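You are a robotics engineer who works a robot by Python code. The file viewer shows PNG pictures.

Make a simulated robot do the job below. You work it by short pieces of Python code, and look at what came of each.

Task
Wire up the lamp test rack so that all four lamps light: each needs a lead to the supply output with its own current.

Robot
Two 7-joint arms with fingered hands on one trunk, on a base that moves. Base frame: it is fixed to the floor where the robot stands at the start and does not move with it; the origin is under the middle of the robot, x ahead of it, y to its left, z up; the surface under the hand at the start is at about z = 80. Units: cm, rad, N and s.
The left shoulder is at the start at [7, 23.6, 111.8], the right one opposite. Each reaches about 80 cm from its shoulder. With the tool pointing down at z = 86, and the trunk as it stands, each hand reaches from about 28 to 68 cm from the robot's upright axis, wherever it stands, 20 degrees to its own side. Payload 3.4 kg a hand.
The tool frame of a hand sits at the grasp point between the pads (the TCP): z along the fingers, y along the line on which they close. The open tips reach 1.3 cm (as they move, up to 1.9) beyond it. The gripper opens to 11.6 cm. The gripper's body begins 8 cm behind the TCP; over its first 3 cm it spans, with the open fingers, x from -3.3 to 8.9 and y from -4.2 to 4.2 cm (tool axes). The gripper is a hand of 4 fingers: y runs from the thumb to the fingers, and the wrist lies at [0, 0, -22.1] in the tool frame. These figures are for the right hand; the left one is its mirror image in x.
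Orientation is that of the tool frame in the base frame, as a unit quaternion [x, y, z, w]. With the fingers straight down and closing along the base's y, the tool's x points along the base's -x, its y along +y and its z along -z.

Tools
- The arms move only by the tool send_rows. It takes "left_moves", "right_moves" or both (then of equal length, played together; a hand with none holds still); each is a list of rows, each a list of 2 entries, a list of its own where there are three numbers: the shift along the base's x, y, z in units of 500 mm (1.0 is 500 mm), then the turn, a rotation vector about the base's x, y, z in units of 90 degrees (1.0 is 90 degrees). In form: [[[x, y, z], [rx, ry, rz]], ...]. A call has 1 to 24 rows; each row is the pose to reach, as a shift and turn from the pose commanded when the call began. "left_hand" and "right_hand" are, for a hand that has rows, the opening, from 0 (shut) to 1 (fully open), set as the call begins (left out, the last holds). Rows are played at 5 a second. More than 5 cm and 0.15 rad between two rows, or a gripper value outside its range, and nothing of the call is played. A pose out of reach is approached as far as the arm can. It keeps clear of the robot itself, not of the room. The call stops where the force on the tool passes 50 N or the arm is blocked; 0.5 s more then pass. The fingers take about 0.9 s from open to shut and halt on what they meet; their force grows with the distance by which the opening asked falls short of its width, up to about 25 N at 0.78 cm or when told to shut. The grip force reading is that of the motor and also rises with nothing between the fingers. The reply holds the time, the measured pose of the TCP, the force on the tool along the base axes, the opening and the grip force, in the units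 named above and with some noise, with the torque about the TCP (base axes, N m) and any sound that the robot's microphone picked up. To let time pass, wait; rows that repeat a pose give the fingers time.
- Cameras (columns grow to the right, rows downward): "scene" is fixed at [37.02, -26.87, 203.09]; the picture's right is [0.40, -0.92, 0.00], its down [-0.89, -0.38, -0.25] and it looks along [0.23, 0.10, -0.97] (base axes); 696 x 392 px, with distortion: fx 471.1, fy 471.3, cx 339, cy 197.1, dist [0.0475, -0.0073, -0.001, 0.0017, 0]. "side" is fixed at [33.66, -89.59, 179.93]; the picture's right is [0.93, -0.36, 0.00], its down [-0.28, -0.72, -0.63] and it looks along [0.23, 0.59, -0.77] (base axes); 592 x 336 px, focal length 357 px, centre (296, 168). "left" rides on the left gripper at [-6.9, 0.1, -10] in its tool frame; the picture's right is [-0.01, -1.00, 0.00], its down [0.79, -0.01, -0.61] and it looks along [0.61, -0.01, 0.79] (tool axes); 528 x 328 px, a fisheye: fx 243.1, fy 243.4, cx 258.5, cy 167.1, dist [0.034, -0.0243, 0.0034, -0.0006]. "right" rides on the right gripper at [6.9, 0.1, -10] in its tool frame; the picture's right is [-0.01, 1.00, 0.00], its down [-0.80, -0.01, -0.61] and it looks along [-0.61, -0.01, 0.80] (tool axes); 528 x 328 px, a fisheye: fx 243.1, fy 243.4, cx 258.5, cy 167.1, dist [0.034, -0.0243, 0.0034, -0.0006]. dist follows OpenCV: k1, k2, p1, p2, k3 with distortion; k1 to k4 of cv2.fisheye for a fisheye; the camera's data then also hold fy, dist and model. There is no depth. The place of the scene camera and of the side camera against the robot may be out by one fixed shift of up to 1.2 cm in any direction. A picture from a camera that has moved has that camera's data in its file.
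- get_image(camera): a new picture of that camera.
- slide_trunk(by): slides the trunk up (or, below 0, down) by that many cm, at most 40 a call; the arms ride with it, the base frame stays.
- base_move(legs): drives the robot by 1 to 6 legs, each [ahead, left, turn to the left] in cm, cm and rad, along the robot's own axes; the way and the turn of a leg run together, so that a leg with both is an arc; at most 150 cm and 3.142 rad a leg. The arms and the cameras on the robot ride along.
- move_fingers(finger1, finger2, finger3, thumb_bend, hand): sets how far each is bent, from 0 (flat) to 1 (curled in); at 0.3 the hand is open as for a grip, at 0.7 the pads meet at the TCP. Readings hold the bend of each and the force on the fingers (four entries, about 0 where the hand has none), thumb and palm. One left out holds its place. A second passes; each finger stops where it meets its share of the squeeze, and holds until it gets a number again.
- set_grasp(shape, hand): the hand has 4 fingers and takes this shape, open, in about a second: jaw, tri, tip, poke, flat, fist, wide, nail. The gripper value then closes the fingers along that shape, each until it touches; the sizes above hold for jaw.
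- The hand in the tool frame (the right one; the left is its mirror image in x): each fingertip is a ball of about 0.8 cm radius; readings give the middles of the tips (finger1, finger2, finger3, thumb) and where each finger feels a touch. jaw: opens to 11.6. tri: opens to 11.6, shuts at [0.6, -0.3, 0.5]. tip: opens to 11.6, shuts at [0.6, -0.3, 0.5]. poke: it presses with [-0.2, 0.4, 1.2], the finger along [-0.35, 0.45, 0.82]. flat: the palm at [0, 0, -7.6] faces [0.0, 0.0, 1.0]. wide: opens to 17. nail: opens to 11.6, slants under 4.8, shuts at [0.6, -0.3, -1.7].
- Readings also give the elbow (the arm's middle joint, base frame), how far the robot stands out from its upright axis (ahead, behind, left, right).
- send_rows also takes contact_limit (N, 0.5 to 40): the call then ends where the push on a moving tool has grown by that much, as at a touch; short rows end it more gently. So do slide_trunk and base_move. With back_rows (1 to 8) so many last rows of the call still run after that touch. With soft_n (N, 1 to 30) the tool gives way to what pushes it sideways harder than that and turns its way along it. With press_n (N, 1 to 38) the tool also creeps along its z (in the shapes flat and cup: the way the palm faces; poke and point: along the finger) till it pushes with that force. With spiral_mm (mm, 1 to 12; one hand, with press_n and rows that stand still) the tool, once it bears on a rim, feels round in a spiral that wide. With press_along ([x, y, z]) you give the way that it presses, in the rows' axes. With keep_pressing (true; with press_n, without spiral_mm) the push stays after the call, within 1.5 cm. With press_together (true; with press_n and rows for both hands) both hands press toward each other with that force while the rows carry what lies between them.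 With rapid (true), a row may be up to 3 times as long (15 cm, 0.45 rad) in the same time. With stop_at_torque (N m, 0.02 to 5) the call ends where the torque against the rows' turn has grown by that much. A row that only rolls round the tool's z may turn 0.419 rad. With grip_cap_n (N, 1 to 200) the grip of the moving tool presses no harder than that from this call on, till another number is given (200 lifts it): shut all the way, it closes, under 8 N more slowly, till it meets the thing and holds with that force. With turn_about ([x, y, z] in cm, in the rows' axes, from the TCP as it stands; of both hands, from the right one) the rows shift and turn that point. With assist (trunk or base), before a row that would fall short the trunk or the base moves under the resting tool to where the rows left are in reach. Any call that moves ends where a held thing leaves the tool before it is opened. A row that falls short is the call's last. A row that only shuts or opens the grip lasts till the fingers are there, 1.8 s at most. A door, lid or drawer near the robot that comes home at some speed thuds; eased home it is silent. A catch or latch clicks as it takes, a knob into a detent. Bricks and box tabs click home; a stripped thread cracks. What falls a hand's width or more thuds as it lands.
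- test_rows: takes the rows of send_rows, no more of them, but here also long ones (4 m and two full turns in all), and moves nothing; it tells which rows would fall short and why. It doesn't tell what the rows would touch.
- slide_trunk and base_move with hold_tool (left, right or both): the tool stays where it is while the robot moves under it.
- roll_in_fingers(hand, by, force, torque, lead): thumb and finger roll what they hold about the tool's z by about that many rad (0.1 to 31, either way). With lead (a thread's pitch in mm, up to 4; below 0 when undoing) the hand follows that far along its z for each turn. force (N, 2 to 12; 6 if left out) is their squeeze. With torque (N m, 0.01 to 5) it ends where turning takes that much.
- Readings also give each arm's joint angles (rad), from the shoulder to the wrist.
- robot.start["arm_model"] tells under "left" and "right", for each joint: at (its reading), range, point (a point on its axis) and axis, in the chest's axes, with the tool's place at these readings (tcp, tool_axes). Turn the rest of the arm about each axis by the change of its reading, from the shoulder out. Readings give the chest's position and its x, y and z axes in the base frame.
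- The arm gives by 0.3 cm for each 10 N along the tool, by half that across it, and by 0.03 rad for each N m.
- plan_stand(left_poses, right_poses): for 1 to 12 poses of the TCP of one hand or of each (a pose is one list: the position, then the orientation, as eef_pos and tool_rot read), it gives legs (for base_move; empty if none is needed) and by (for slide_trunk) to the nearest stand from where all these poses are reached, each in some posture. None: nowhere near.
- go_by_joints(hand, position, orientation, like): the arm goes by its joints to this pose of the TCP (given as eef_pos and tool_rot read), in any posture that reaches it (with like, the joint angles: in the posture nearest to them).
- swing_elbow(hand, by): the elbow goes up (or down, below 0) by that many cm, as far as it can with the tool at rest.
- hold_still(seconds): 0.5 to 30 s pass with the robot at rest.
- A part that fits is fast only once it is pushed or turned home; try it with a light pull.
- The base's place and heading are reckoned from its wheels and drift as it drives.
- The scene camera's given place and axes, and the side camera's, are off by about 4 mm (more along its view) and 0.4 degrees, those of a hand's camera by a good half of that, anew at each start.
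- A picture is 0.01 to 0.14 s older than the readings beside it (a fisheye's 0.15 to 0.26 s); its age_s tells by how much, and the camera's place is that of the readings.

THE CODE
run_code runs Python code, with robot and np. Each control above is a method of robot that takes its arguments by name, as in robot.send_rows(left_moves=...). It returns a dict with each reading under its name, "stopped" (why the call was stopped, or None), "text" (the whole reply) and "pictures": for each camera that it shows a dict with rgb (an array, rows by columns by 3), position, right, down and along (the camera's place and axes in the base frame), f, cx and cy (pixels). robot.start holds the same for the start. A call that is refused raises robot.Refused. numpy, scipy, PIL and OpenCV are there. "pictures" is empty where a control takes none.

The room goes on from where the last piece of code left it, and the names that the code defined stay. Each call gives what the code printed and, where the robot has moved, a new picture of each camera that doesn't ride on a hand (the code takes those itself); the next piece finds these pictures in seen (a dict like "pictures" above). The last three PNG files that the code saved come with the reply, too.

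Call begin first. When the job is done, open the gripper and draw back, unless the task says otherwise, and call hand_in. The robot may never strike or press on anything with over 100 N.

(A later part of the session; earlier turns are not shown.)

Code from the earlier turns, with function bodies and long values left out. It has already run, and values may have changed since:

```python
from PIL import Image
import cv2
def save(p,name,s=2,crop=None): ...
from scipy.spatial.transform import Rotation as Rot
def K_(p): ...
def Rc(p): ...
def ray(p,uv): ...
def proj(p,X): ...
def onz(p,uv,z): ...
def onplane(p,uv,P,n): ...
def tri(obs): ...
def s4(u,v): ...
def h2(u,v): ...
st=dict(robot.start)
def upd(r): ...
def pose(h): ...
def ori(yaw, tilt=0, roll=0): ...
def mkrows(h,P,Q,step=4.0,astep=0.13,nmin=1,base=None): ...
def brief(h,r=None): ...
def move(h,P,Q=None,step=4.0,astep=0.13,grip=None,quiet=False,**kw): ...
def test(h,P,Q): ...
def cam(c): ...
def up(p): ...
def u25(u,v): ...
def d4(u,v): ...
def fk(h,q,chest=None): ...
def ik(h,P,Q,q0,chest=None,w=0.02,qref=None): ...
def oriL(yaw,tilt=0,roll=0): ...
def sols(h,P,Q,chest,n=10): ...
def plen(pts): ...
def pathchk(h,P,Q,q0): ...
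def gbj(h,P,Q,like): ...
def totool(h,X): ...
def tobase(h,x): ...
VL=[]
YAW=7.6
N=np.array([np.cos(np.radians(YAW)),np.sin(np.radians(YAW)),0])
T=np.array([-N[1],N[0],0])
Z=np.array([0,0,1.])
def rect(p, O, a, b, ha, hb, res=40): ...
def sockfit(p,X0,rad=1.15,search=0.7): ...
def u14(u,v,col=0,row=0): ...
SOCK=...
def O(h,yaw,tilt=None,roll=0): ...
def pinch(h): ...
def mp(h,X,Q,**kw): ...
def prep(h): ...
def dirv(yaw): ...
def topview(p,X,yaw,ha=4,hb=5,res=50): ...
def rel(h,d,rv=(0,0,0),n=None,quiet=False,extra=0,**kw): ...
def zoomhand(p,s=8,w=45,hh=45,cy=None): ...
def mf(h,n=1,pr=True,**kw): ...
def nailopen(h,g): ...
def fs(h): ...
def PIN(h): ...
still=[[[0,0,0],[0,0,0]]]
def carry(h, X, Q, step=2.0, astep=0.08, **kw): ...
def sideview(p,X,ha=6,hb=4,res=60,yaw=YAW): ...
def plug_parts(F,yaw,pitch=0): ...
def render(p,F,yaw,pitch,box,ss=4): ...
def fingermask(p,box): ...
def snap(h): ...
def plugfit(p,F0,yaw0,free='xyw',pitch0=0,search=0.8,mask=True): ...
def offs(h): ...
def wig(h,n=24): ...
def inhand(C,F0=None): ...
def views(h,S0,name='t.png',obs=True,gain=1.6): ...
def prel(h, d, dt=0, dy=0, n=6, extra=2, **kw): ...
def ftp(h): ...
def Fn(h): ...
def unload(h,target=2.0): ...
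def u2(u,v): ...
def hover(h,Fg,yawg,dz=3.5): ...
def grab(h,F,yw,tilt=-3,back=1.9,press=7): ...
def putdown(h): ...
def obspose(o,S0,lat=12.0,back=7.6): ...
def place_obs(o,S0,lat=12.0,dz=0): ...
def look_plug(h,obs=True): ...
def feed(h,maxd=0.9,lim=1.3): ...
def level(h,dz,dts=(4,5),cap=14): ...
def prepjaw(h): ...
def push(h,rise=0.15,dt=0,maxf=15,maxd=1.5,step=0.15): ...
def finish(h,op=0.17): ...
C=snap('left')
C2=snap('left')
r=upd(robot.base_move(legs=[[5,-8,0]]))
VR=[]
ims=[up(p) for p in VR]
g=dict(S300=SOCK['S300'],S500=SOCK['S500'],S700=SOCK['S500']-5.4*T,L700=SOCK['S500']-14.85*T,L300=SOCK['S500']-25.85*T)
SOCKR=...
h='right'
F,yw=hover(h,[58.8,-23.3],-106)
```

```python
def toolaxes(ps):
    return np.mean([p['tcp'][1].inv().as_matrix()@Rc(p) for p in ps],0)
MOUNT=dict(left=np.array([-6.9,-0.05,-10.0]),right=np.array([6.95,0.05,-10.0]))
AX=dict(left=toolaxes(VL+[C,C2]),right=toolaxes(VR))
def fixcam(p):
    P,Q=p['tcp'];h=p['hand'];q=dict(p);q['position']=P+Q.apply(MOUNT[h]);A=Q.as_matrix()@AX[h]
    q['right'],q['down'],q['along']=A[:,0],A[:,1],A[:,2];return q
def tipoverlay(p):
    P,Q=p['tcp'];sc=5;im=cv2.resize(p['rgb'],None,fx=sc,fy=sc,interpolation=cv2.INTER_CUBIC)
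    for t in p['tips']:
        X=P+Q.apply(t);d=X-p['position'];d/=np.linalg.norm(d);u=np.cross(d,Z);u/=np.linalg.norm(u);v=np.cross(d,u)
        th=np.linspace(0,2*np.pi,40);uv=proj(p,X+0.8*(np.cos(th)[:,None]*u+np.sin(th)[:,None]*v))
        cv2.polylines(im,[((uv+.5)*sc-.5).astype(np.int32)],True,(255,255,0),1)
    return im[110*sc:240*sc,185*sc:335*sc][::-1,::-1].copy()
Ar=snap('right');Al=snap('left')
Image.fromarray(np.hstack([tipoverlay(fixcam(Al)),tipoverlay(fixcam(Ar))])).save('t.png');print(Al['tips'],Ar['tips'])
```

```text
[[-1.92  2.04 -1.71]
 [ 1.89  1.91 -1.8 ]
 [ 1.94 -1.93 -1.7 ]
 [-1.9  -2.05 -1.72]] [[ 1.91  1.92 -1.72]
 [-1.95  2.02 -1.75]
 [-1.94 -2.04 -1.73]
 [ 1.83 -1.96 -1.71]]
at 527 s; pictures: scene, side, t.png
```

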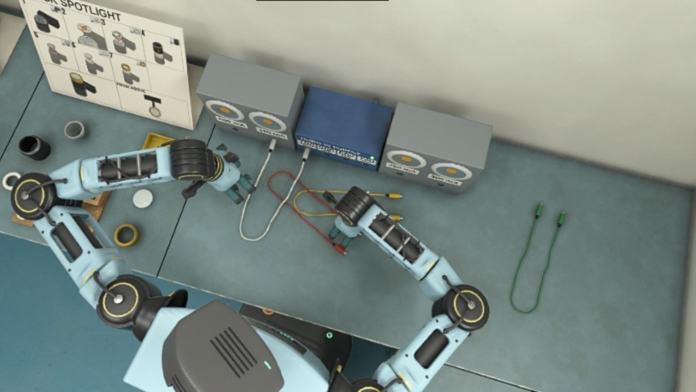

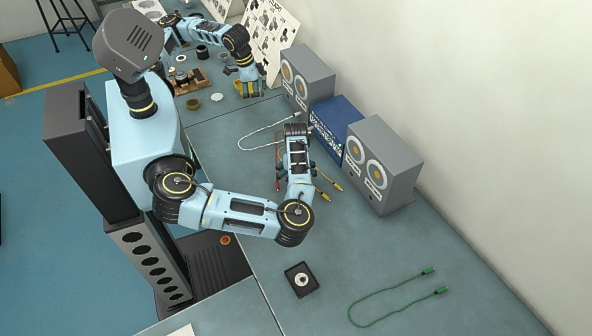

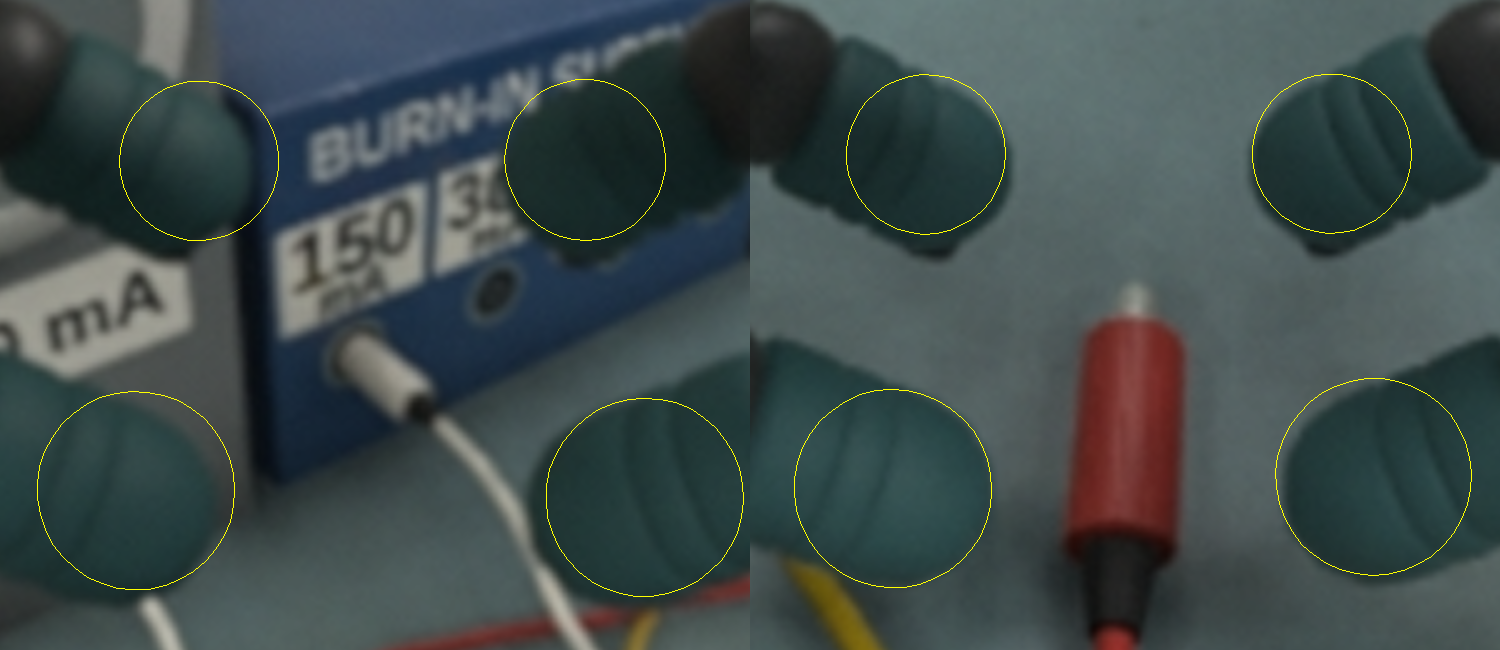

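```python
MOUNT=dict(left=np.array([-6.82,0.1,-10.06]),right=np.array([6.87,0.05,-10.06]))
PL=2.88;PR=0.65
def grab(h,F,yw,tilt=-3,back=2.2,press=8,lift=3):
    Xp=F-back*dirv(yw)
    mp(h,[Xp[0],Xp[1],81.7],O(h,yw,tilt),grip=0.18,quiet=True,step=1.0)
    for it in range(3):
        rel(h,[0,0,-1.2 if it==0 else -0.7],n=12 if it==0 else 7,contact_limit=2.0,quiet=True)
        for k in range(4):
            if max(st[h+'_finger forces'])>0.25: break
            rel(h,[0,0,-0.08],n=1,extra=2,quiet=True)
        C=fixcam(snap(h));X,y0,_=inhand(C)
        F2,yw2,_,c,im=plugfit(C,X+back*dirv(y0)-[0,0,0.3],y0,search=0.6 if it==0 else 0.2)
        d=F2-back*dirv(yw2)-X;d[2]=0;a=dirv(y0)
        print('touch z',round(X[2],2),st[h+'_finger forces'],'axial err',round(d@a,2),'lat err',round(d@np.cross(Z,a),2),'yaw err',round(yw2-y0,1))
        if (abs(d@a)<0.13 and abs(d@np.cross(Z,a))<0.15 and abs(yw2-y0)<2.5) or it==2: break
        rel(h,[0,0,0.35],n=1,quiet=True)
        p,q=pose(h);off=q.apply(PIN(h));rv=np.array([0,0,np.radians(np.clip(yw2-y0,-6,6))])
        rel(h,np.clip(d,-0.6,0.6)+off-Rot.from_rotvec(rv).apply(off),rv,n=2,extra=1,quiet=True)
    r=upd(robot.send_rows(**{h+'_moves':still*4},press_n=press));print(st[h+'_finger forces'])
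    r=upd(robot.send_rows(**{h+'_moves':still*6,h+'_hand':0.0},press_n=press,grip_cap_n=5));offs(h)
    rel(h,[0,0,1.2],n=2,quiet=True);rel(h,[0,0,lift],n=4,quiet=True);C=snap(h);offs(h)
    Image.fromarray(np.hstack([cv2.resize(im,(300,450)),zoomhand(C,5),cv2.resize(up(C),(724,450),interpolation=cv2.INTER_CUBIC)])).save('t0.png')
grab(h,F+0.15*dirv(yw),yw,-3)
```

```text
touch z 80.91 [0.0, 1.2, 1.0, 0.0, 0.1, 0.1] axial err -0.19 lat err -0.07 yaw err -0.6
touch z 80.99 [0.0, 2.2, 0.2, 0.0, 0.1, 0.0] axial err 0.06 lat err -0.02 yaw err 0.0
[0.0, 5.1, 1.7, 0.1, 0.1, 0.0]
   dz 0.32 tipz -1.8 touchz -1.48 gap 2.4 ff [0.0, 6.1, 6.5, 0.1, 0.1] motor 5.2 F [0.7, 0.5, 7.8]
   dz 0.16 tipz -1.78 touchz -1.63 gap 2.45 ff [0.1, 3.9, 3.7, 0.1, 0.0] motor 5.2 F [0.3, 0.1, 0.5]
at 542 s; pictures: scene, side, t0.png
```

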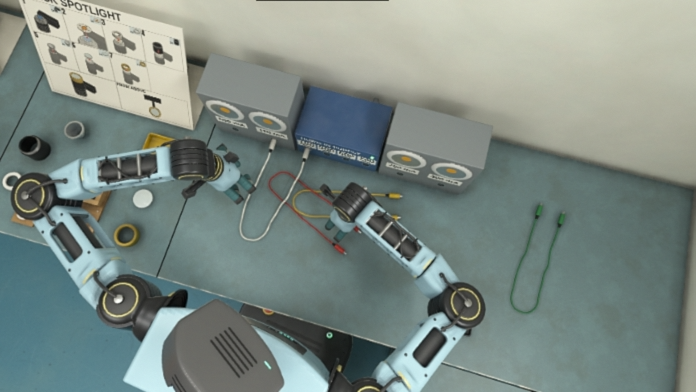

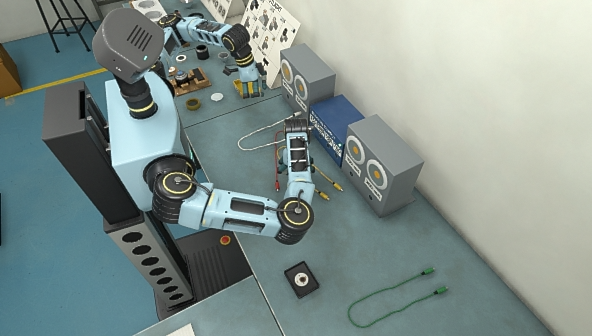

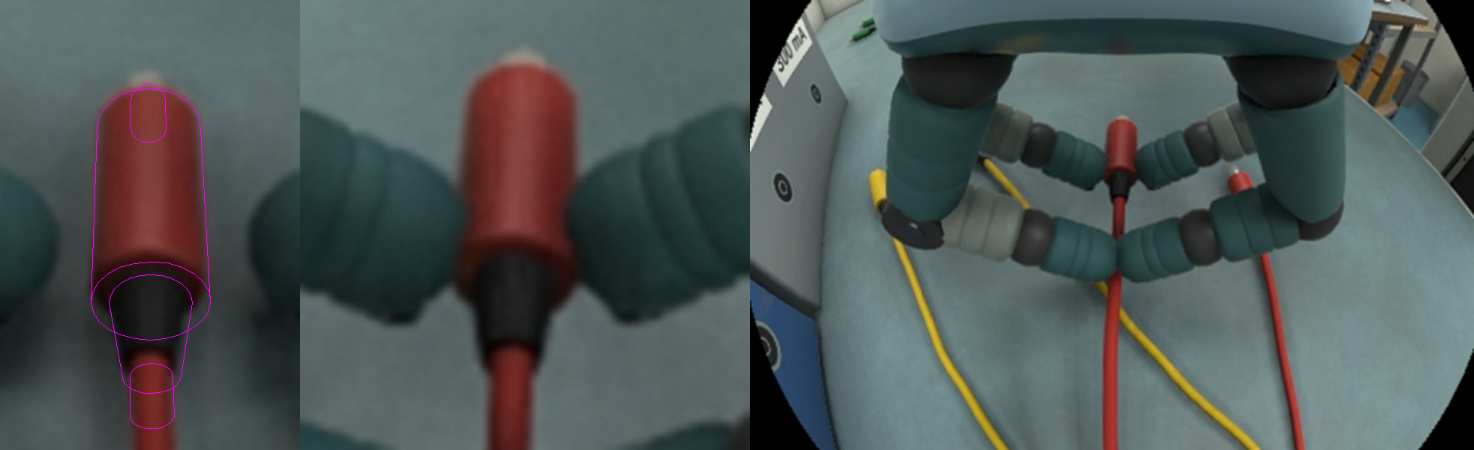

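```python
carry(h,[64,-36,86],O(h,-50,0));
carry(h,SOCKR['L300']-7*N+[0,0,0.8],O(h,YAW,0));offs(h);print(st['right_joint angles'])
upd(robot.send_rows(left_moves=still*1,grip_cap_n=200));upd(robot.set_grasp(shape='jaw',hand='left'))
P,Q=obspose('left',SOCKR['L300'],12.5);move('left',[60,-8,95],Q,quiet=True);test('left',P,Q)
```

```text
right pinch [ 64.09 -36.13  85.96] F [0.0, 0.2, 0.4] ff [0.0, 3.8, 3.6, 0.0] stop None
right pinch [ 71.83 -38.21  85.14] F [0.1, 0.7, -1.0] ff [0.0, 3.6, 3.6, 0.1] stop None
   dz 0.15 tipz -1.78 touchz -1.64 gap 2.36 ff [0.0, 3.6, 3.6, 0.1, 0.0] motor 5.1 F [0.1, 0.7, -1.0]
[1.33, 0.829, -1.442, 1.489, 1.419, -1.504, -1.045]
every row is in reach
left fingertips at the last pose, as now bent (base frame): [[63.0, -26.6, 83.9], [63.8, -29.4, 86.4], [76.5, -25.8, 86.4], [75.7, -23.0, 83.9]]
at 553 s; pictures: scene, side
```

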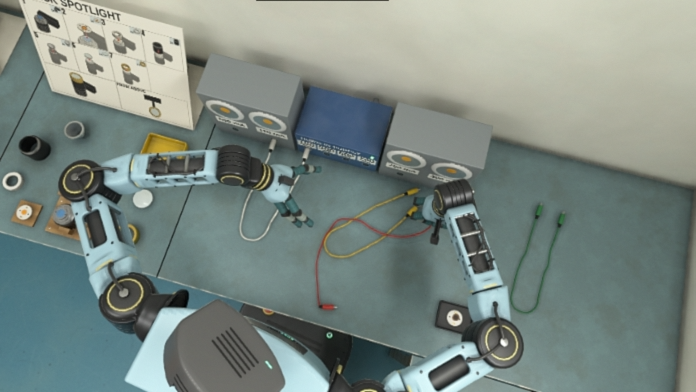

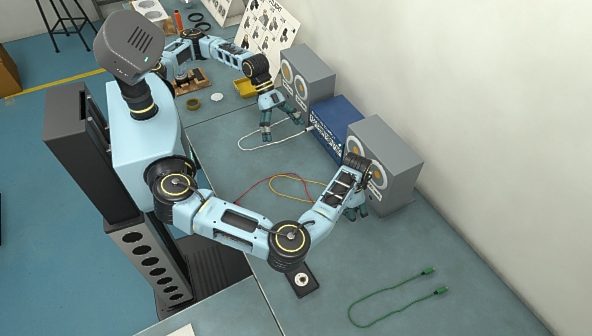

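```python
def obspose(o,S0,lat=12.0,back=8.4):
    s=-1 if o=='right' else 1
    return S0+s*lat*T-back*N+[0,0,1.3],O(o,YAW-s*82,40)
place_obs('left',SOCKR['L300'],12.5);print(st['left_joint angles'])
def look_plug(h,obs=True):
    o='right' if h=='left' else 'left'
    C=fixcam(snap(h));X,y0,p0=inhand(C)
    F,yw,pt,c,im=plugfit(C,X+2.1*dirv(y0)-[0,0,0.1],y0,'xyw',p0+1,search=0.2)
    print('own fit: face rel pinch (n,t,z)',np.array([(F-X)@v for v in(N,T,Z)]),'yaw in hand',round(yw-y0,1),round(c))
    ims=[im]
    if obs: ims.append(sideview(snap(o),X,5,3,100))
    Image.fromarray(np.hstack(ims)).save('t.png');return yw-y0,(F-X)@N,(F-X)@T
dy,fa,fl=look_plug(h)
```

```text
left p [ 68.87 -26.03  85.69] z [ 0.17 -0.62 -0.77] y [-0.96 -0.27 -0.  ] F [0.4, 0.4, 0.2] w 11.56 ff 0.0 stop None t 557.4
[1.215, 0.237, -1.419, 1.41, 1.344, -0.885, -1.766]
own fit: face rel pinch (n,t,z) [ 2.05 -0.15 -0.1 ] yaw in hand -1.8 423
at 558 s; pictures: scene, side, t.png
```

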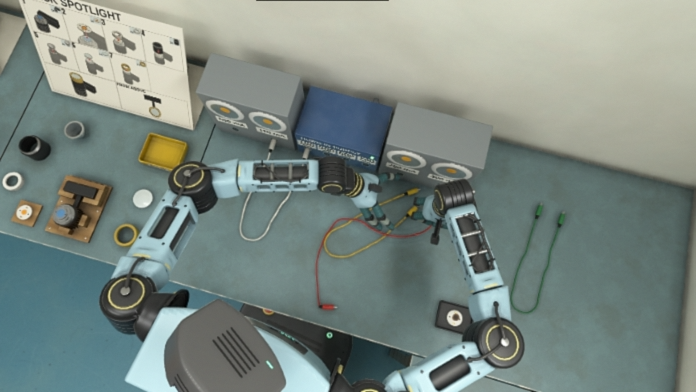

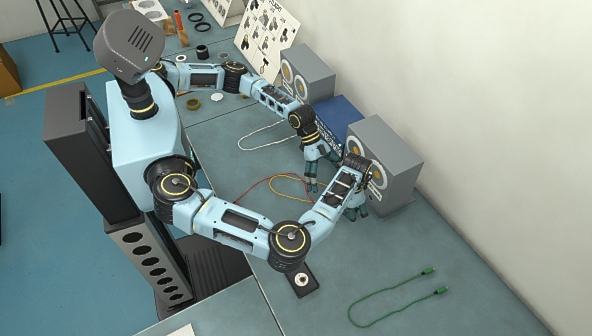

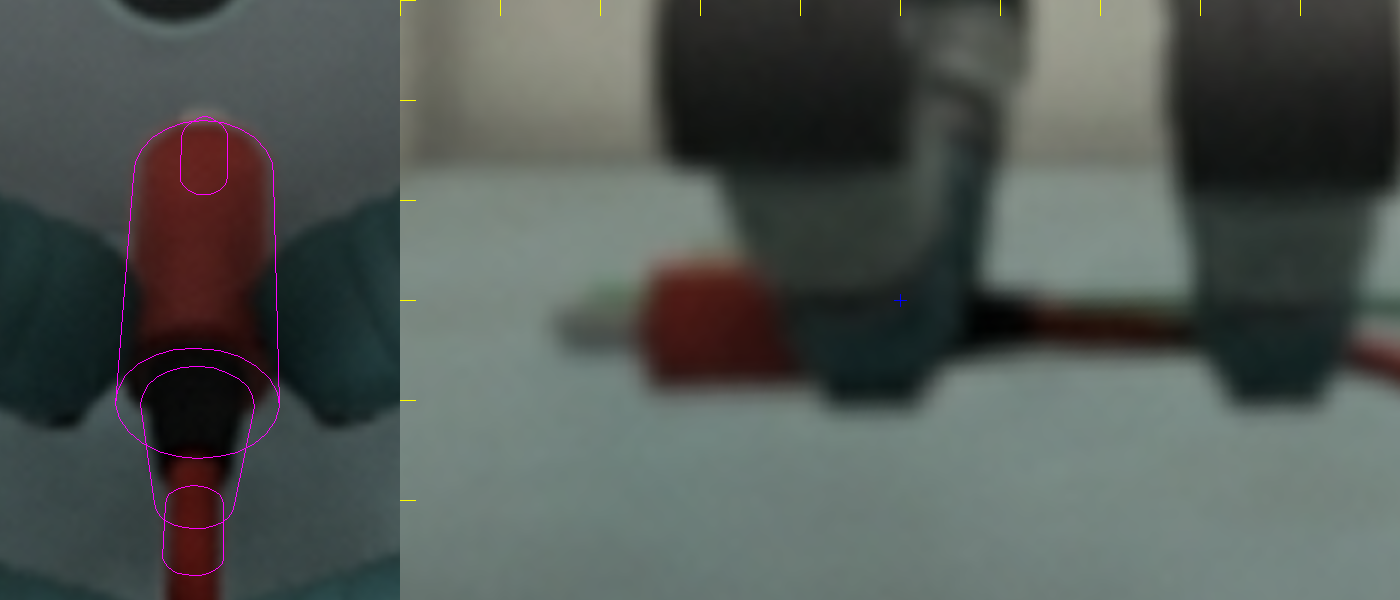

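```python
def setroll(deg):
    global TR,ZR,RR
    RR=Rot.from_rotvec(N*np.radians(deg));TR=RR.apply(T);ZR=RR.apply(Z)
def prel(h,d,dt=0,dy=0,n=6,extra=2,**kw):
    p,q=pose(h);off=q.apply(PIN(h));rv=(Rot.from_rotvec(ZR*np.radians(dy))*Rot.from_rotvec(-TR*np.radians(dt))).as_rotvec()
    rows=[]
    for i in range(1,n+1):
        f=i/n;sh=np.array(d,float)*f+off-Rot.from_rotvec(rv*f).apply(off)
        rows.append([list(sh/50),list(rv*f/(np.pi/2))])
    r=upd(robot.send_rows(**{h+'_moves':rows+[rows[-1]]*extra},**kw))
    print(h,'pinch',pinch(h),'F(n,t,z)',np.array([np.array(st[h+'_ft_force'])@v for v in(N,T,Z)]),'ff',st[h+'_finger forces'][:4],'stop',r['stopped'],r.get('heard'));return r
def push(h,rise=0.15,dt=0,maxf=15,maxd=1.5,step=0.15):
    tot=0;snapped=False;risen=0;tilted=0
    while tot<maxd:
        dz=min(rise-risen,rise/3) if rise else 0;risen+=dz
        ddt=min(dt-tilted,dt/3) if dt else 0;tilted+=ddt
        p,q=pose(h);off=q.apply(PIN(h));rv=-TR*np.radians(ddt)
        sh=step*N+dz*ZR+off-Rot.from_rotvec(rv).apply(off)
        rows=[[list(sh*f/50),list(rv*f/(np.pi/2))] for f in(0.5,1,1,1)]
        r=upd(robot.send_rows(**{h+'_moves':rows}));tot+=step
        Fm=np.array(st[h+'_mean force']);M=np.array(st[h+'_torque'])*100+np.cross(pose(h)[0]-pinch(h),Fm)
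        ff=st[h+'_finger forces'][1:3]
        print(round(tot,2),'F',np.array([Fm@v for v in(N,TR,ZR)]),'Mt',round(M@TR,1),'Mz',round(M@ZR,1),'ff',ff,'motor',st[h+'_finger_force'],r.get('heard'),r['stopped'])
        if r.get('heard'): snapped=True;break
        if Fn(h)<-maxf or r['stopped'] or min(ff)<5 or abs(M@TR)>25: break
    return snapped
def views(h,S0,name='t.png',obs=True,gain=1.5):
    o='right' if h=='left' else 'left'
    C=snap(h);Xs,uv,c=sockfit(C,S0,search=0.3,rad=0.7)
    if c>0.25: Xs=S0
    a=rect(C,Xs-2*N,-TR,-N,2.5,4,90);cv2.line(a,(225,0),(225,720),(0,255,0),1)
    for k in range(-2,3): cv2.line(a,(225+90*k,0),(225+90*k,15),(255,255,0),1)
    ims=[a];Ob=None
    if obs:
        Ob=cam(o);acc=[Ob['rgb'].astype(float)]+[cam(o)['rgb'].astype(float) for i in range(3)];Ob['rgb']=np.mean(acc,0).astype(np.uint8)
        ims.append(sideview(Ob,S0-1.5*N,3.5,2.25,160))
    Image.fromarray(np.clip(np.hstack(ims)*gain,0,255).astype(np.uint8)).save(name)
    print('socket in own cam',Xs,round(c,2),'pinch rel (n,t,z)',np.array([(pinch(h)-S0)@v for v in(N,T,Z)]),'meanF',st[h+'_mean force']);return C,Ob
setroll(30)
S0=SOCKR['L300']+[0,0,0.15]
carry(h,S0-6*N+0.3*ZR,RR*O(h,YAW-dy,3),step=1,astep=0.06)
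carry(h,S0-4.0*N+0.09*TR,RR*O(h,YAW-dy,3),step=0.7)
upd(robot.send_rows(right_moves=still*5,right_hand=0.0,grip_cap_n=14));offs(h)
C,Ob=views(h,S0);offs(h);save(up(Ob),'l.png',2)
```

```text
right pinch [ 72.8  -38.15  84.92] F [0.3, -0.5, 0.2] ff [0.0, 3.1, 3.4, 0.0] stop None
right pinch [ 74.75 -37.82  84.61] F [-0.7, 0.2, -1.0] ff [0.0, 3.1, 3.4, 0.0] stop None
   dz 0.16 tipz -1.81 touchz -1.65 gap 2.19 ff [0.0, 9.8, 10.3, 0.1, 0.1] motor 14.1 F [-1.0, -0.7, -0.1]
socket in own cam [ 78.73 -37.26  84.41] 0.14 pinch rel (n,t,z) [-4.    0.07  0.03] meanF [0.12, -0.29, -0.27]
   dz 0.09 tipz -1.81 touchz -1.73 gap 2.19 ff [0.0, 9.9, 10.4, 0.0, 0.1] motor 13.2 F [0.8, 0.1, 0.3]
at 564 s; pictures: scene, side, t.png, l.png
```

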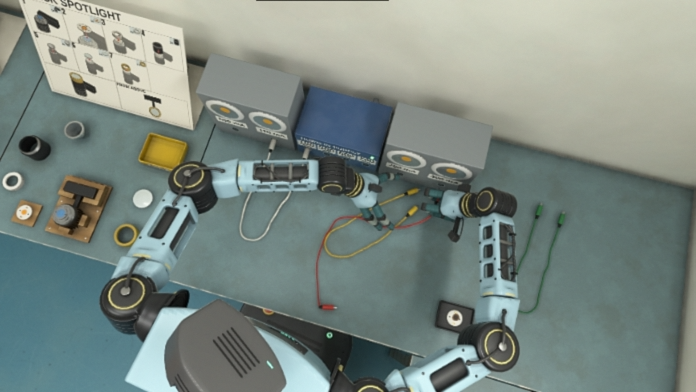

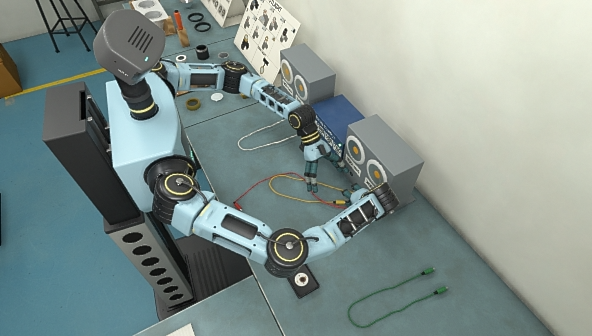

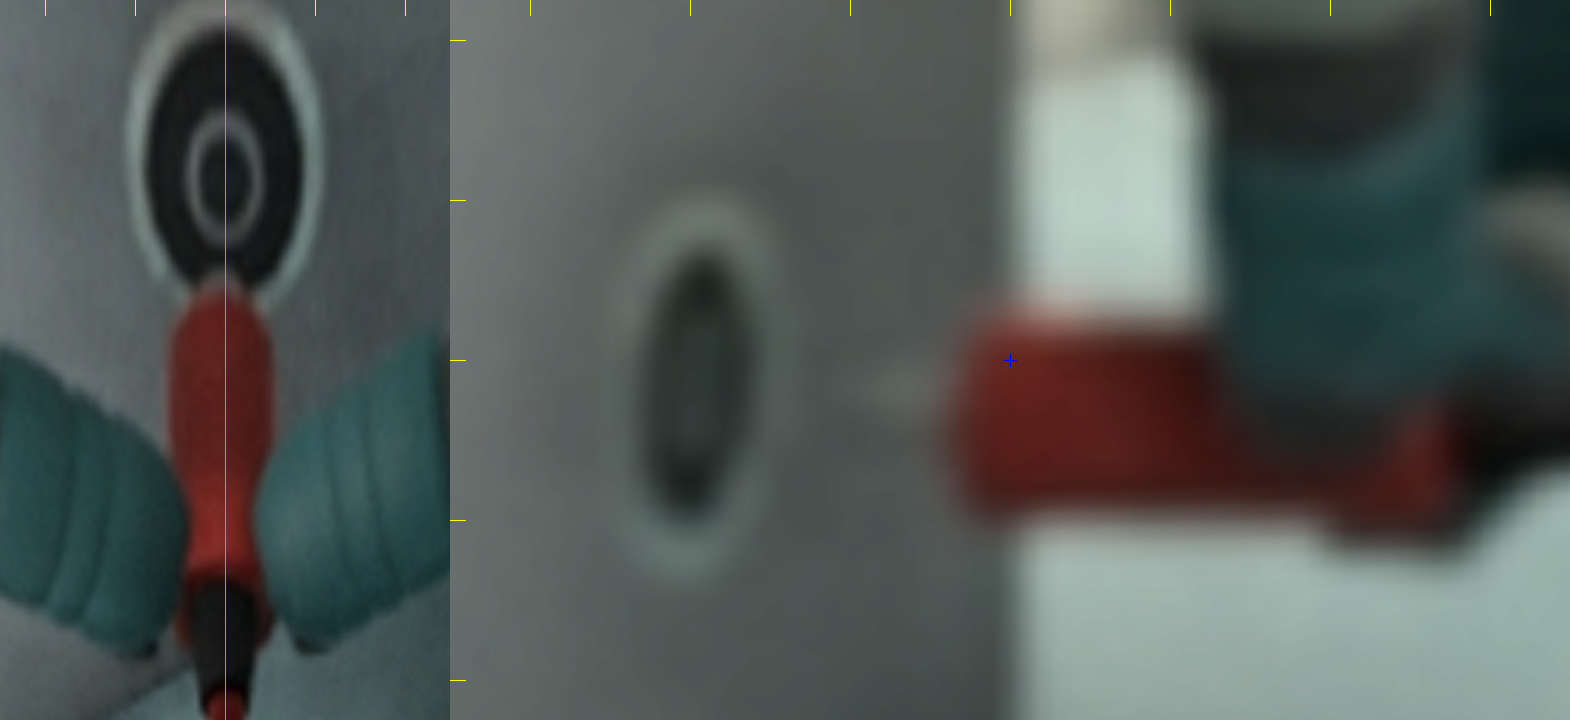

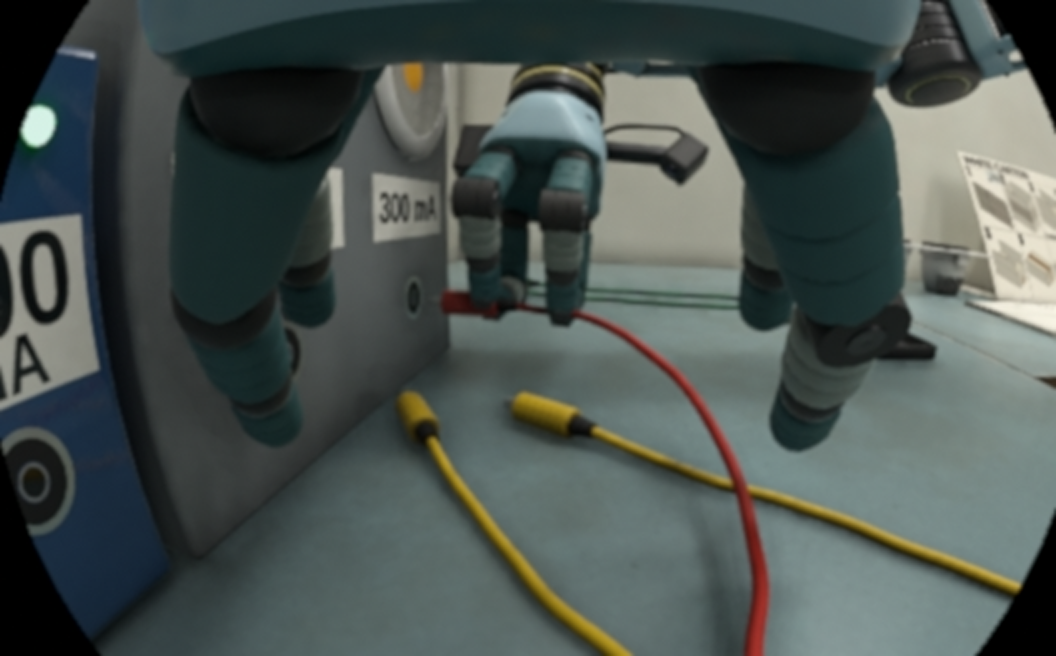

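```python
prel(h,0.65*N-0.05*TR+0.23*ZR,n=3,extra=1)
C,Ob=views(h,S0);offs(h)
```

```text
right pinch [ 75.42 -37.77  84.72] F(n,t,z) [-0.58 -1.33 -0.3 ] ff [0.0, 9.8, 10.4, 0.0] stop None None
socket in own cam [ 78.74 -37.35  84.55] 0.6 pinch rel (n,t,z) [-3.32  0.05  0.19] meanF [0.06, 0.23, 0.23]
   dz 0.11 tipz -1.81 touchz -1.7 gap 2.19 ff [0.0, 9.9, 10.5, 0.0, 0.0] motor 14.0 F [0.1, 0.2, -0.6]
at 566 s; pictures: scene, side, t.png
```

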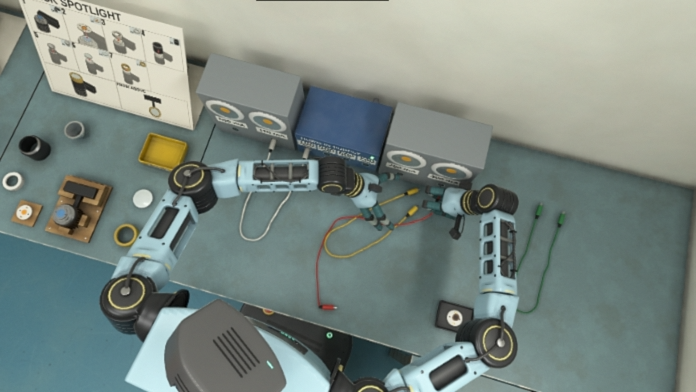

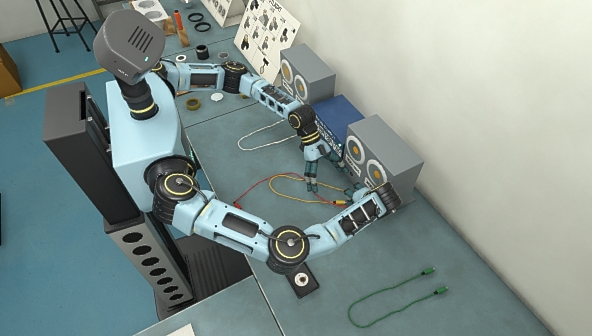

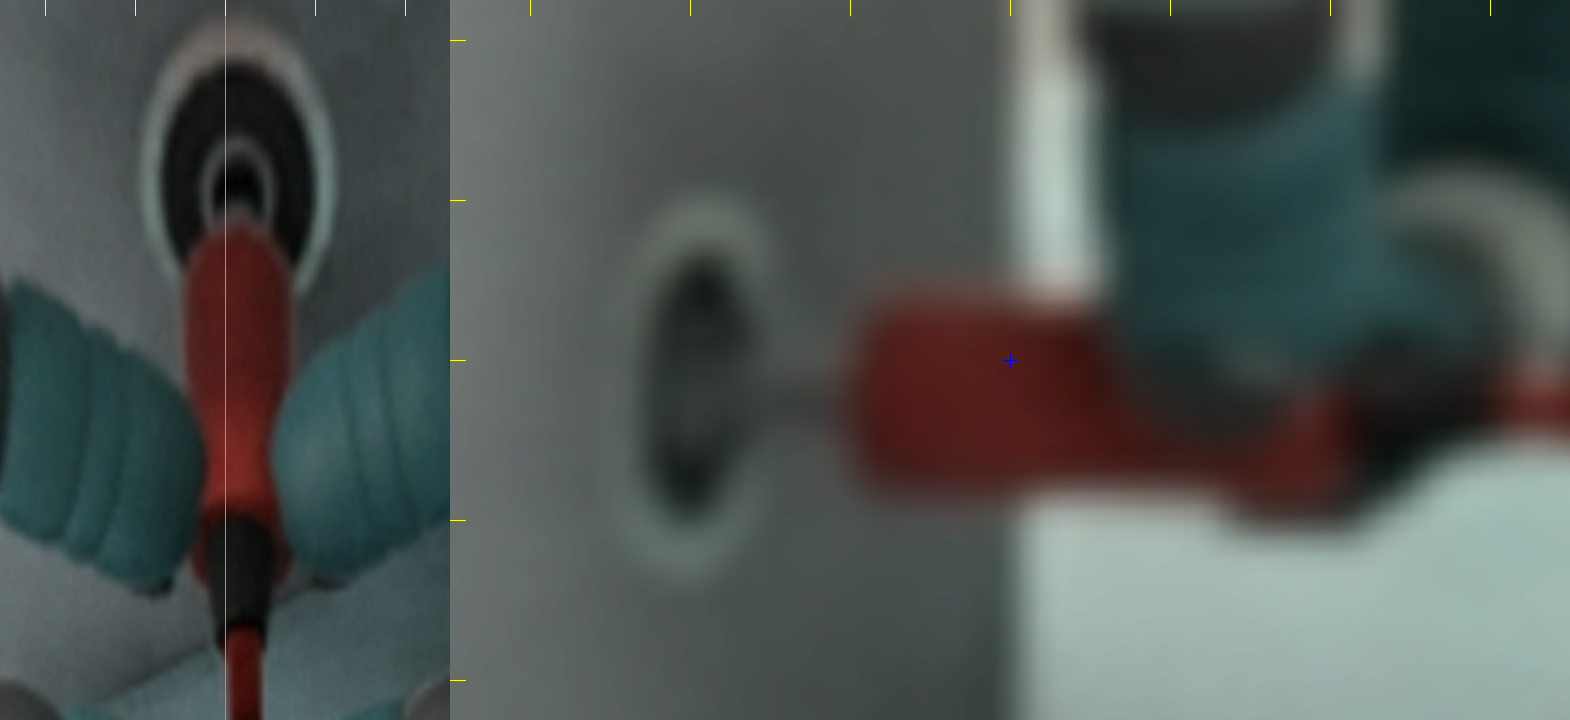

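```python
prel(h,0.1*N+0.04*ZR,n=1,extra=0)
feed(h,maxd=0.7)
ok=push(h,rise=0.03,dt=3)
C,Ob=views(h,S0);offs(h)
```

```text
right pinch [ 75.4  -37.82  84.69] F(n,t,z) [ 0.87 -0.32 -0.2 ] ff [0.0, 9.8, 10.5, 0.0] stop None None
fed 0.3 [-0.3, -0.6, -1.5]
   F [-1.55  0.49 -0.44] M about pinch (Ncm) [-0.44  2.87 -1.53] tilt 3.2
0.15 F [-3.05 -0.05 -0.46] Mt -2.4 Mz -1.6 ff [9.7, 10.6] motor 14.1 None None
0.3 F [-5.1  -0.3  -0.28] Mt 3.4 Mz -4.5 ff [10.0, 10.9] motor 13.8 None None
0.45 F [-6.28  0.33 -0.28] Mt 1.8 Mz 1.3 ff [10.2, 10.3] motor 14.3 None None
0.6 F [-7.32  0.47 -0.04] Mt 0.0 Mz -0.0 ff [10.4, 10.6] motor 14.3 None None
0.75 F [-10.4    0.1    0.21] Mt 2.8 Mz 2.5 ff [10.8, 10.6] motor 14.1 None None
0.9 F [-11.69   0.62   0.08] Mt 4.8 Mz -2.9 ff [10.8, 10.9] motor 13.8 None None
1.05 F [-8.74  0.39  0.14] Mt 1.9 Mz -1.5 ff [10.7, 10.6] motor 14.0 snap None
socket in own cam [ 78.74 -37.35  84.55] 0.63 pinch rel (n,t,z) [-2.13 -0.11  0.23] meanF [-8.65, -1.22, 0.15]
   dz 0.16 tipz -1.81 touchz -1.66 gap 2.19 ff [0.0, 10.5, 10.6, 0.1, 0.0] motor 14.4 F [-8.2, -0.6, 1.0]
at 576 s; pictures: scene, side, t.png
```

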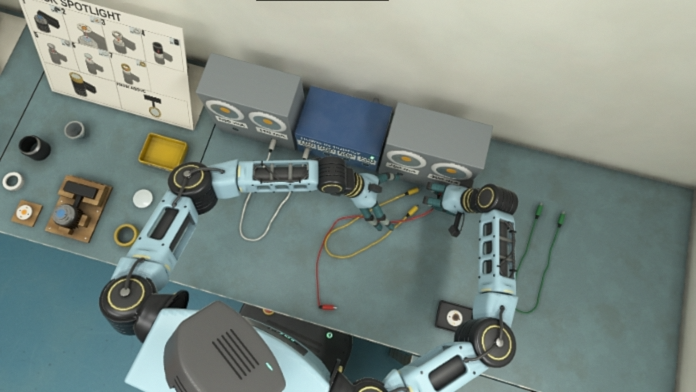

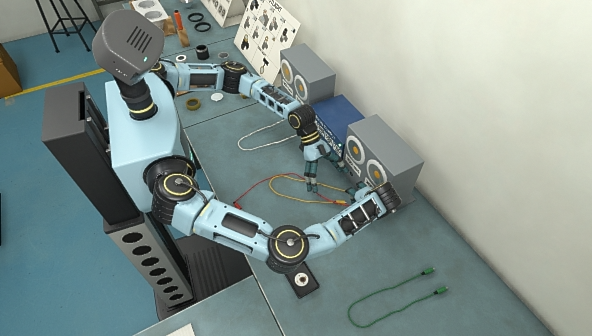

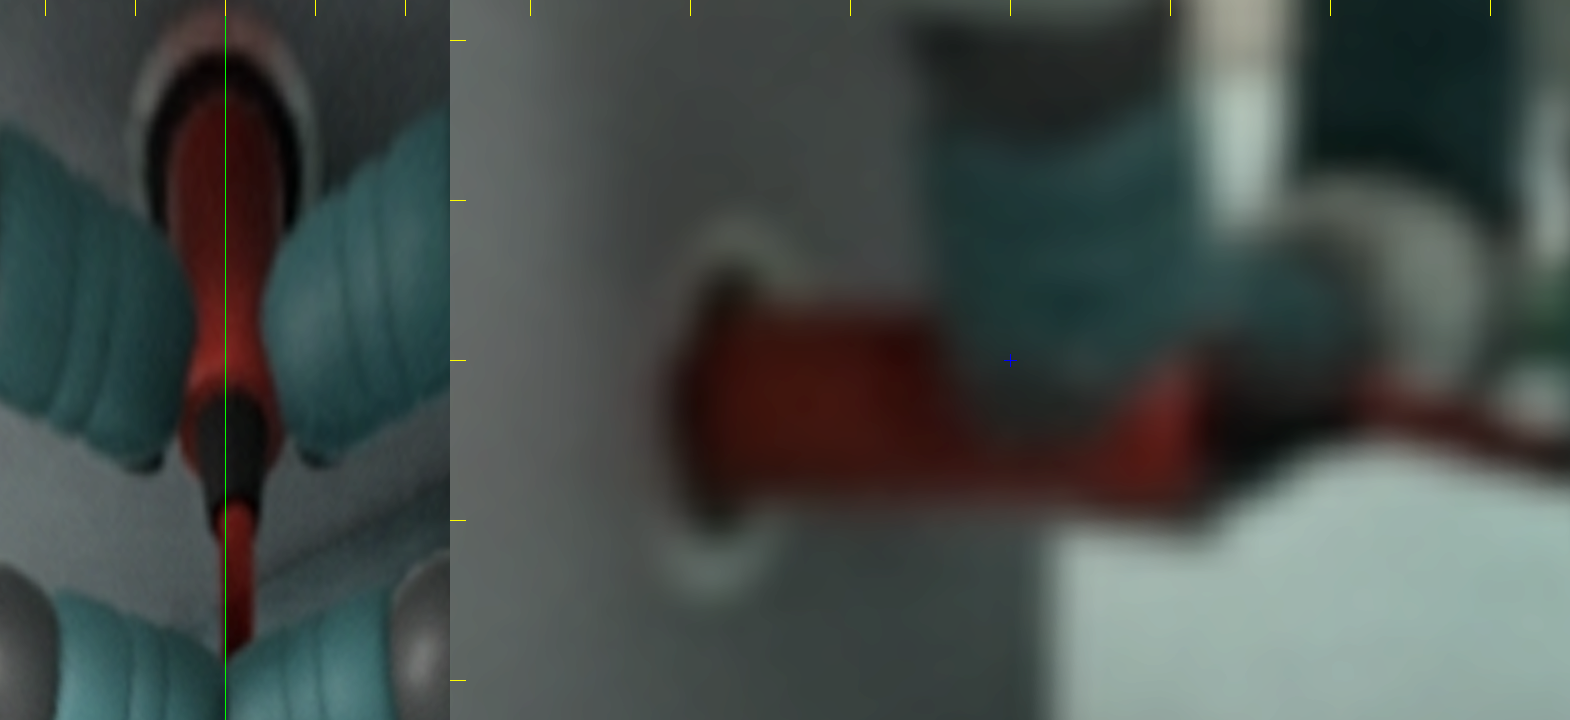

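```python
def obsimg(o,S0):
    Ob=cam(o);acc=[Ob['rgb'].astype(float)]+[cam(o)['rgb'].astype(float) for i in range(3)];Ob['rgb']=np.mean(acc,0).astype(np.uint8)
    return np.clip(sideview(Ob,S0-1.5*N,3.5,1.25,160)*1.8,0,255).astype(np.uint8)
ims=[obsimg('left',S0)]
for i in range(4):
    r=prel(h,0.12*N,n=1,extra=3);ftp(h)
    if Fn(h)<-15: break
upd(robot.hold_still(seconds=0.5));ims.append(obsimg('left',S0))
unload(h,0.0);upd(robot.hold_still(seconds=0.5));ims.append(obsimg('left',S0))
Image.fromarray(np.vstack(ims)).save('t.png')
```

```text
right pinch [ 76.71 -37.82  84.73] F(n,t,z) [-10.76   1.74   1.3 ] ff [0.1, 11.3, 10.5, 0.0] stop None None
   F [-10.42   0.39   0.52] M about pinch (Ncm) [-3.61 -1.75  2.92] tilt 6.3
right pinch [ 76.73 -37.8   84.73] F(n,t,z) [-13.26   1.97   0.4 ] ff [0.1, 11.9, 10.3, 0.0] stop None None
   F [-12.77   1.11   0.25] M about pinch (Ncm) [-0.04 -1.51 -3.13] tilt 6.4
right pinch [ 76.76 -37.78  84.73] F(n,t,z) [-16.84   1.54   1.1 ] ff [0.0, 12.3, 10.9, 0.0] stop None None
   F [-15.53   1.16   0.71] M about pinch (Ncm) [-2.04  0.33  1.32] tilt 6.4
right pinch [ 76.77 -37.74  84.76] F(n,t,z) [-11.85   1.18   0.8 ] ff [0.0, 11.9, 11.1, 0.0] stop None None
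right pinch [ 76.56 -37.79  84.69] F(n,t,z) [-2.76 -0.24  0.2 ] ff [0.1, 11.1, 10.9, 0.1] stop None None
right pinch [ 76.52 -37.8   84.69] F(n,t,z) [ 3.3  -0.24 -0.5 ] ff [0.0, 10.2, 10.8, 0.0] stop None None
   F [ 2.25  0.41 -0.49] M about pinch (Ncm) [-1.08  0.53  2.23] tilt 6.1
at 582 s; pictures: scene, side, t.png
```

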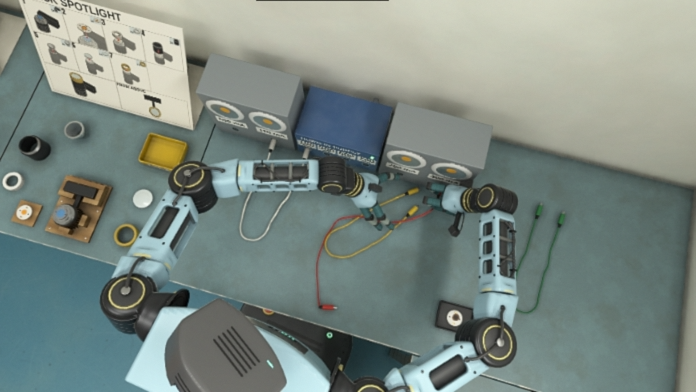

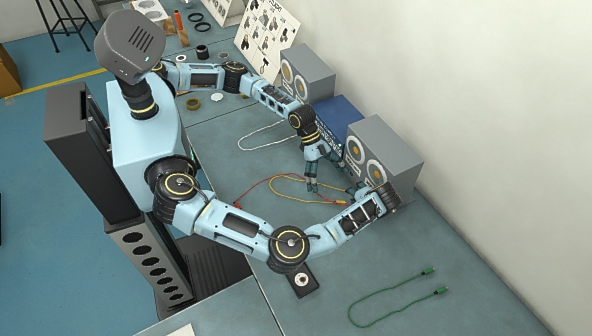

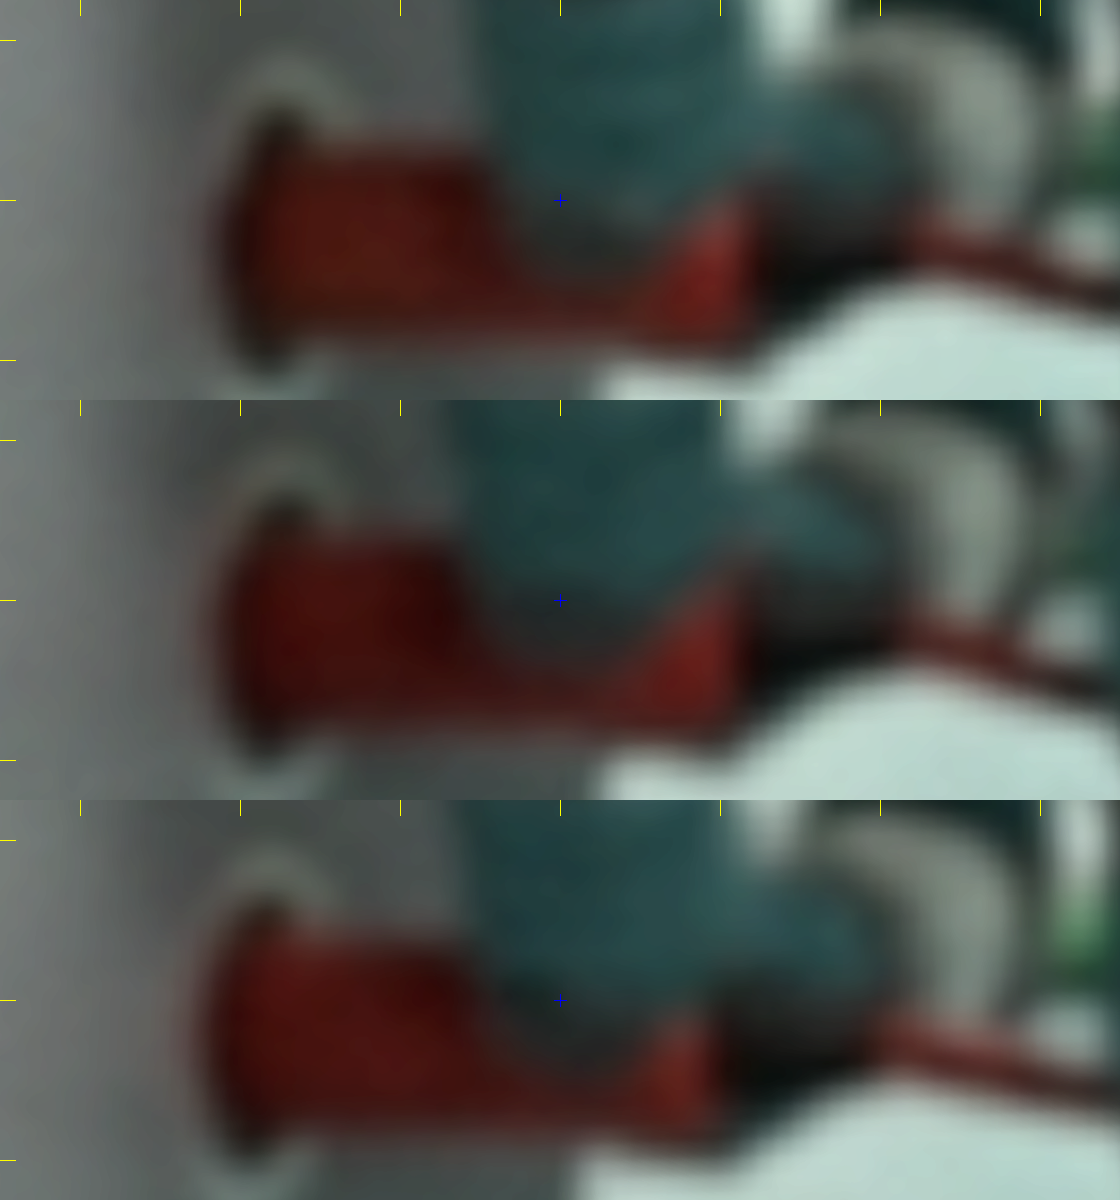

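```python
def release(h,op=0.17):
    upd(robot.send_rows(**{h+'_moves':still*4,h+'_hand':op},grip_cap_n=5));print('open',st[h+'_finger forces'],st[h+'_ft_force'])
    q=pose(h)[1];upv=-q.apply([0,0,1])
    rel(h,2.5*upv-0.4*N,n=4,quiet=True);rel(h,[0,0,2]-4*N,n=3)
def seat(h):
    for i in range(5):
        r=prel(h,0.12*N,n=1,extra=3)
        if Fn(h)<-14.5: break
    ftp(h);unload(h,1.0)
release(h)
setroll(0)
move('left',[60,-8,97],O('left',-70,25),quiet=True)
move('right',[62,-42,97],O('right',YAW,15),quiet=True)
S=cam('scene');save(S,'s.png',4,(270,150,480,330))
a=onz(S,(319,306),80.5);b=onz(S,(337,307),80.5);print(a,b,np.degrees(np.arctan2(*(b-a)[[1,0]])))
```

```text
open [0.0, 0.0, 0.0, 0.0, 0.0, 0.0] [-0.4, -0.3, 0.2]
right pinch [ 72.09 -39.47  89.07] F [-0.1, 0.6, 0.6] ff [0.0, 0.0, 0.0, 0.0, 0.1, 0.1] stop None
[ 38.39 -20.75  80.5 ] [ 39.97 -25.03  80.5 ] -69.69506447177557
at 590 s; pictures: scene, side, s.png
```

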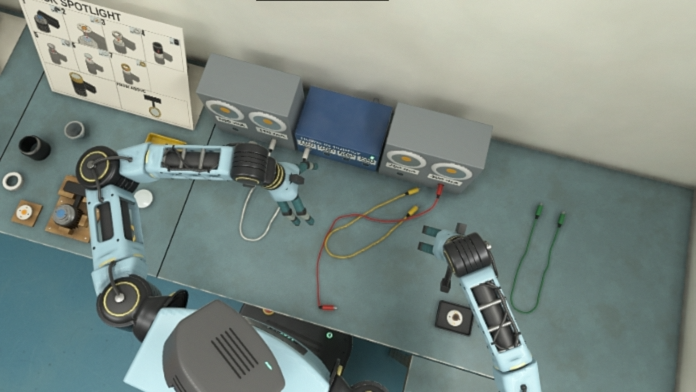

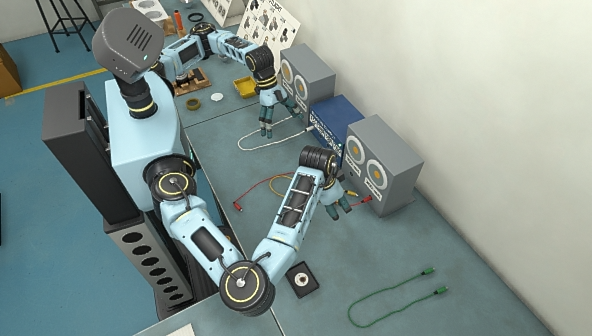

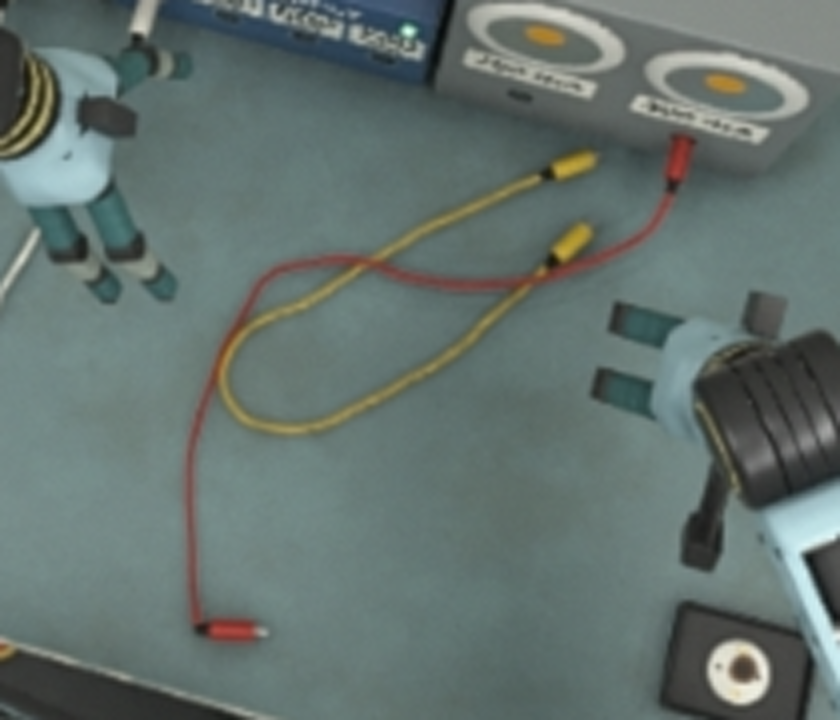

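```python
r=upd(robot.base_move(legs=[[-10,0,0]]));print(r['stopped'],st['robot x, y, heading'])
h='left'
upd(robot.send_rows(left_moves=still*1,grip_cap_n=200));nailopen(h,0.2);upd(robot.send_rows(left_moves=still*1,grip_cap_n=5))
move('right',[55,-50,100],O('right',YAW,15),quiet=True)
test(h,[39,-20,83],O(h,-68,0))
F,yw=hover(h,[39.4,-24.0],-68)
```

```text
None [6.74, -13.05, 0.004]
[[-1.86, 1.9, -1.84], [1.9, 2.04, -1.66], [1.88, -1.94, -1.69], [-1.84, -2.06, -1.83]] [0.67, 0.67, 0.67, 0.48]
every row is in reach
left fingertips at the last pose, as now bent (base frame): [[36.5, -19.0, 84.7], [37.8, -22.6, 84.7], [41.5, -21.1, 84.7], [40.1, -17.6, 84.8]]
plug face [ 38.83 -23.69  80.6 ] yaw -70.2 cost 578 joints [1.36, 0.068, -1.67, 1.799, 1.335, -1.508, -1.009] stop None
at 601 s; pictures: scene, side, t.png
```

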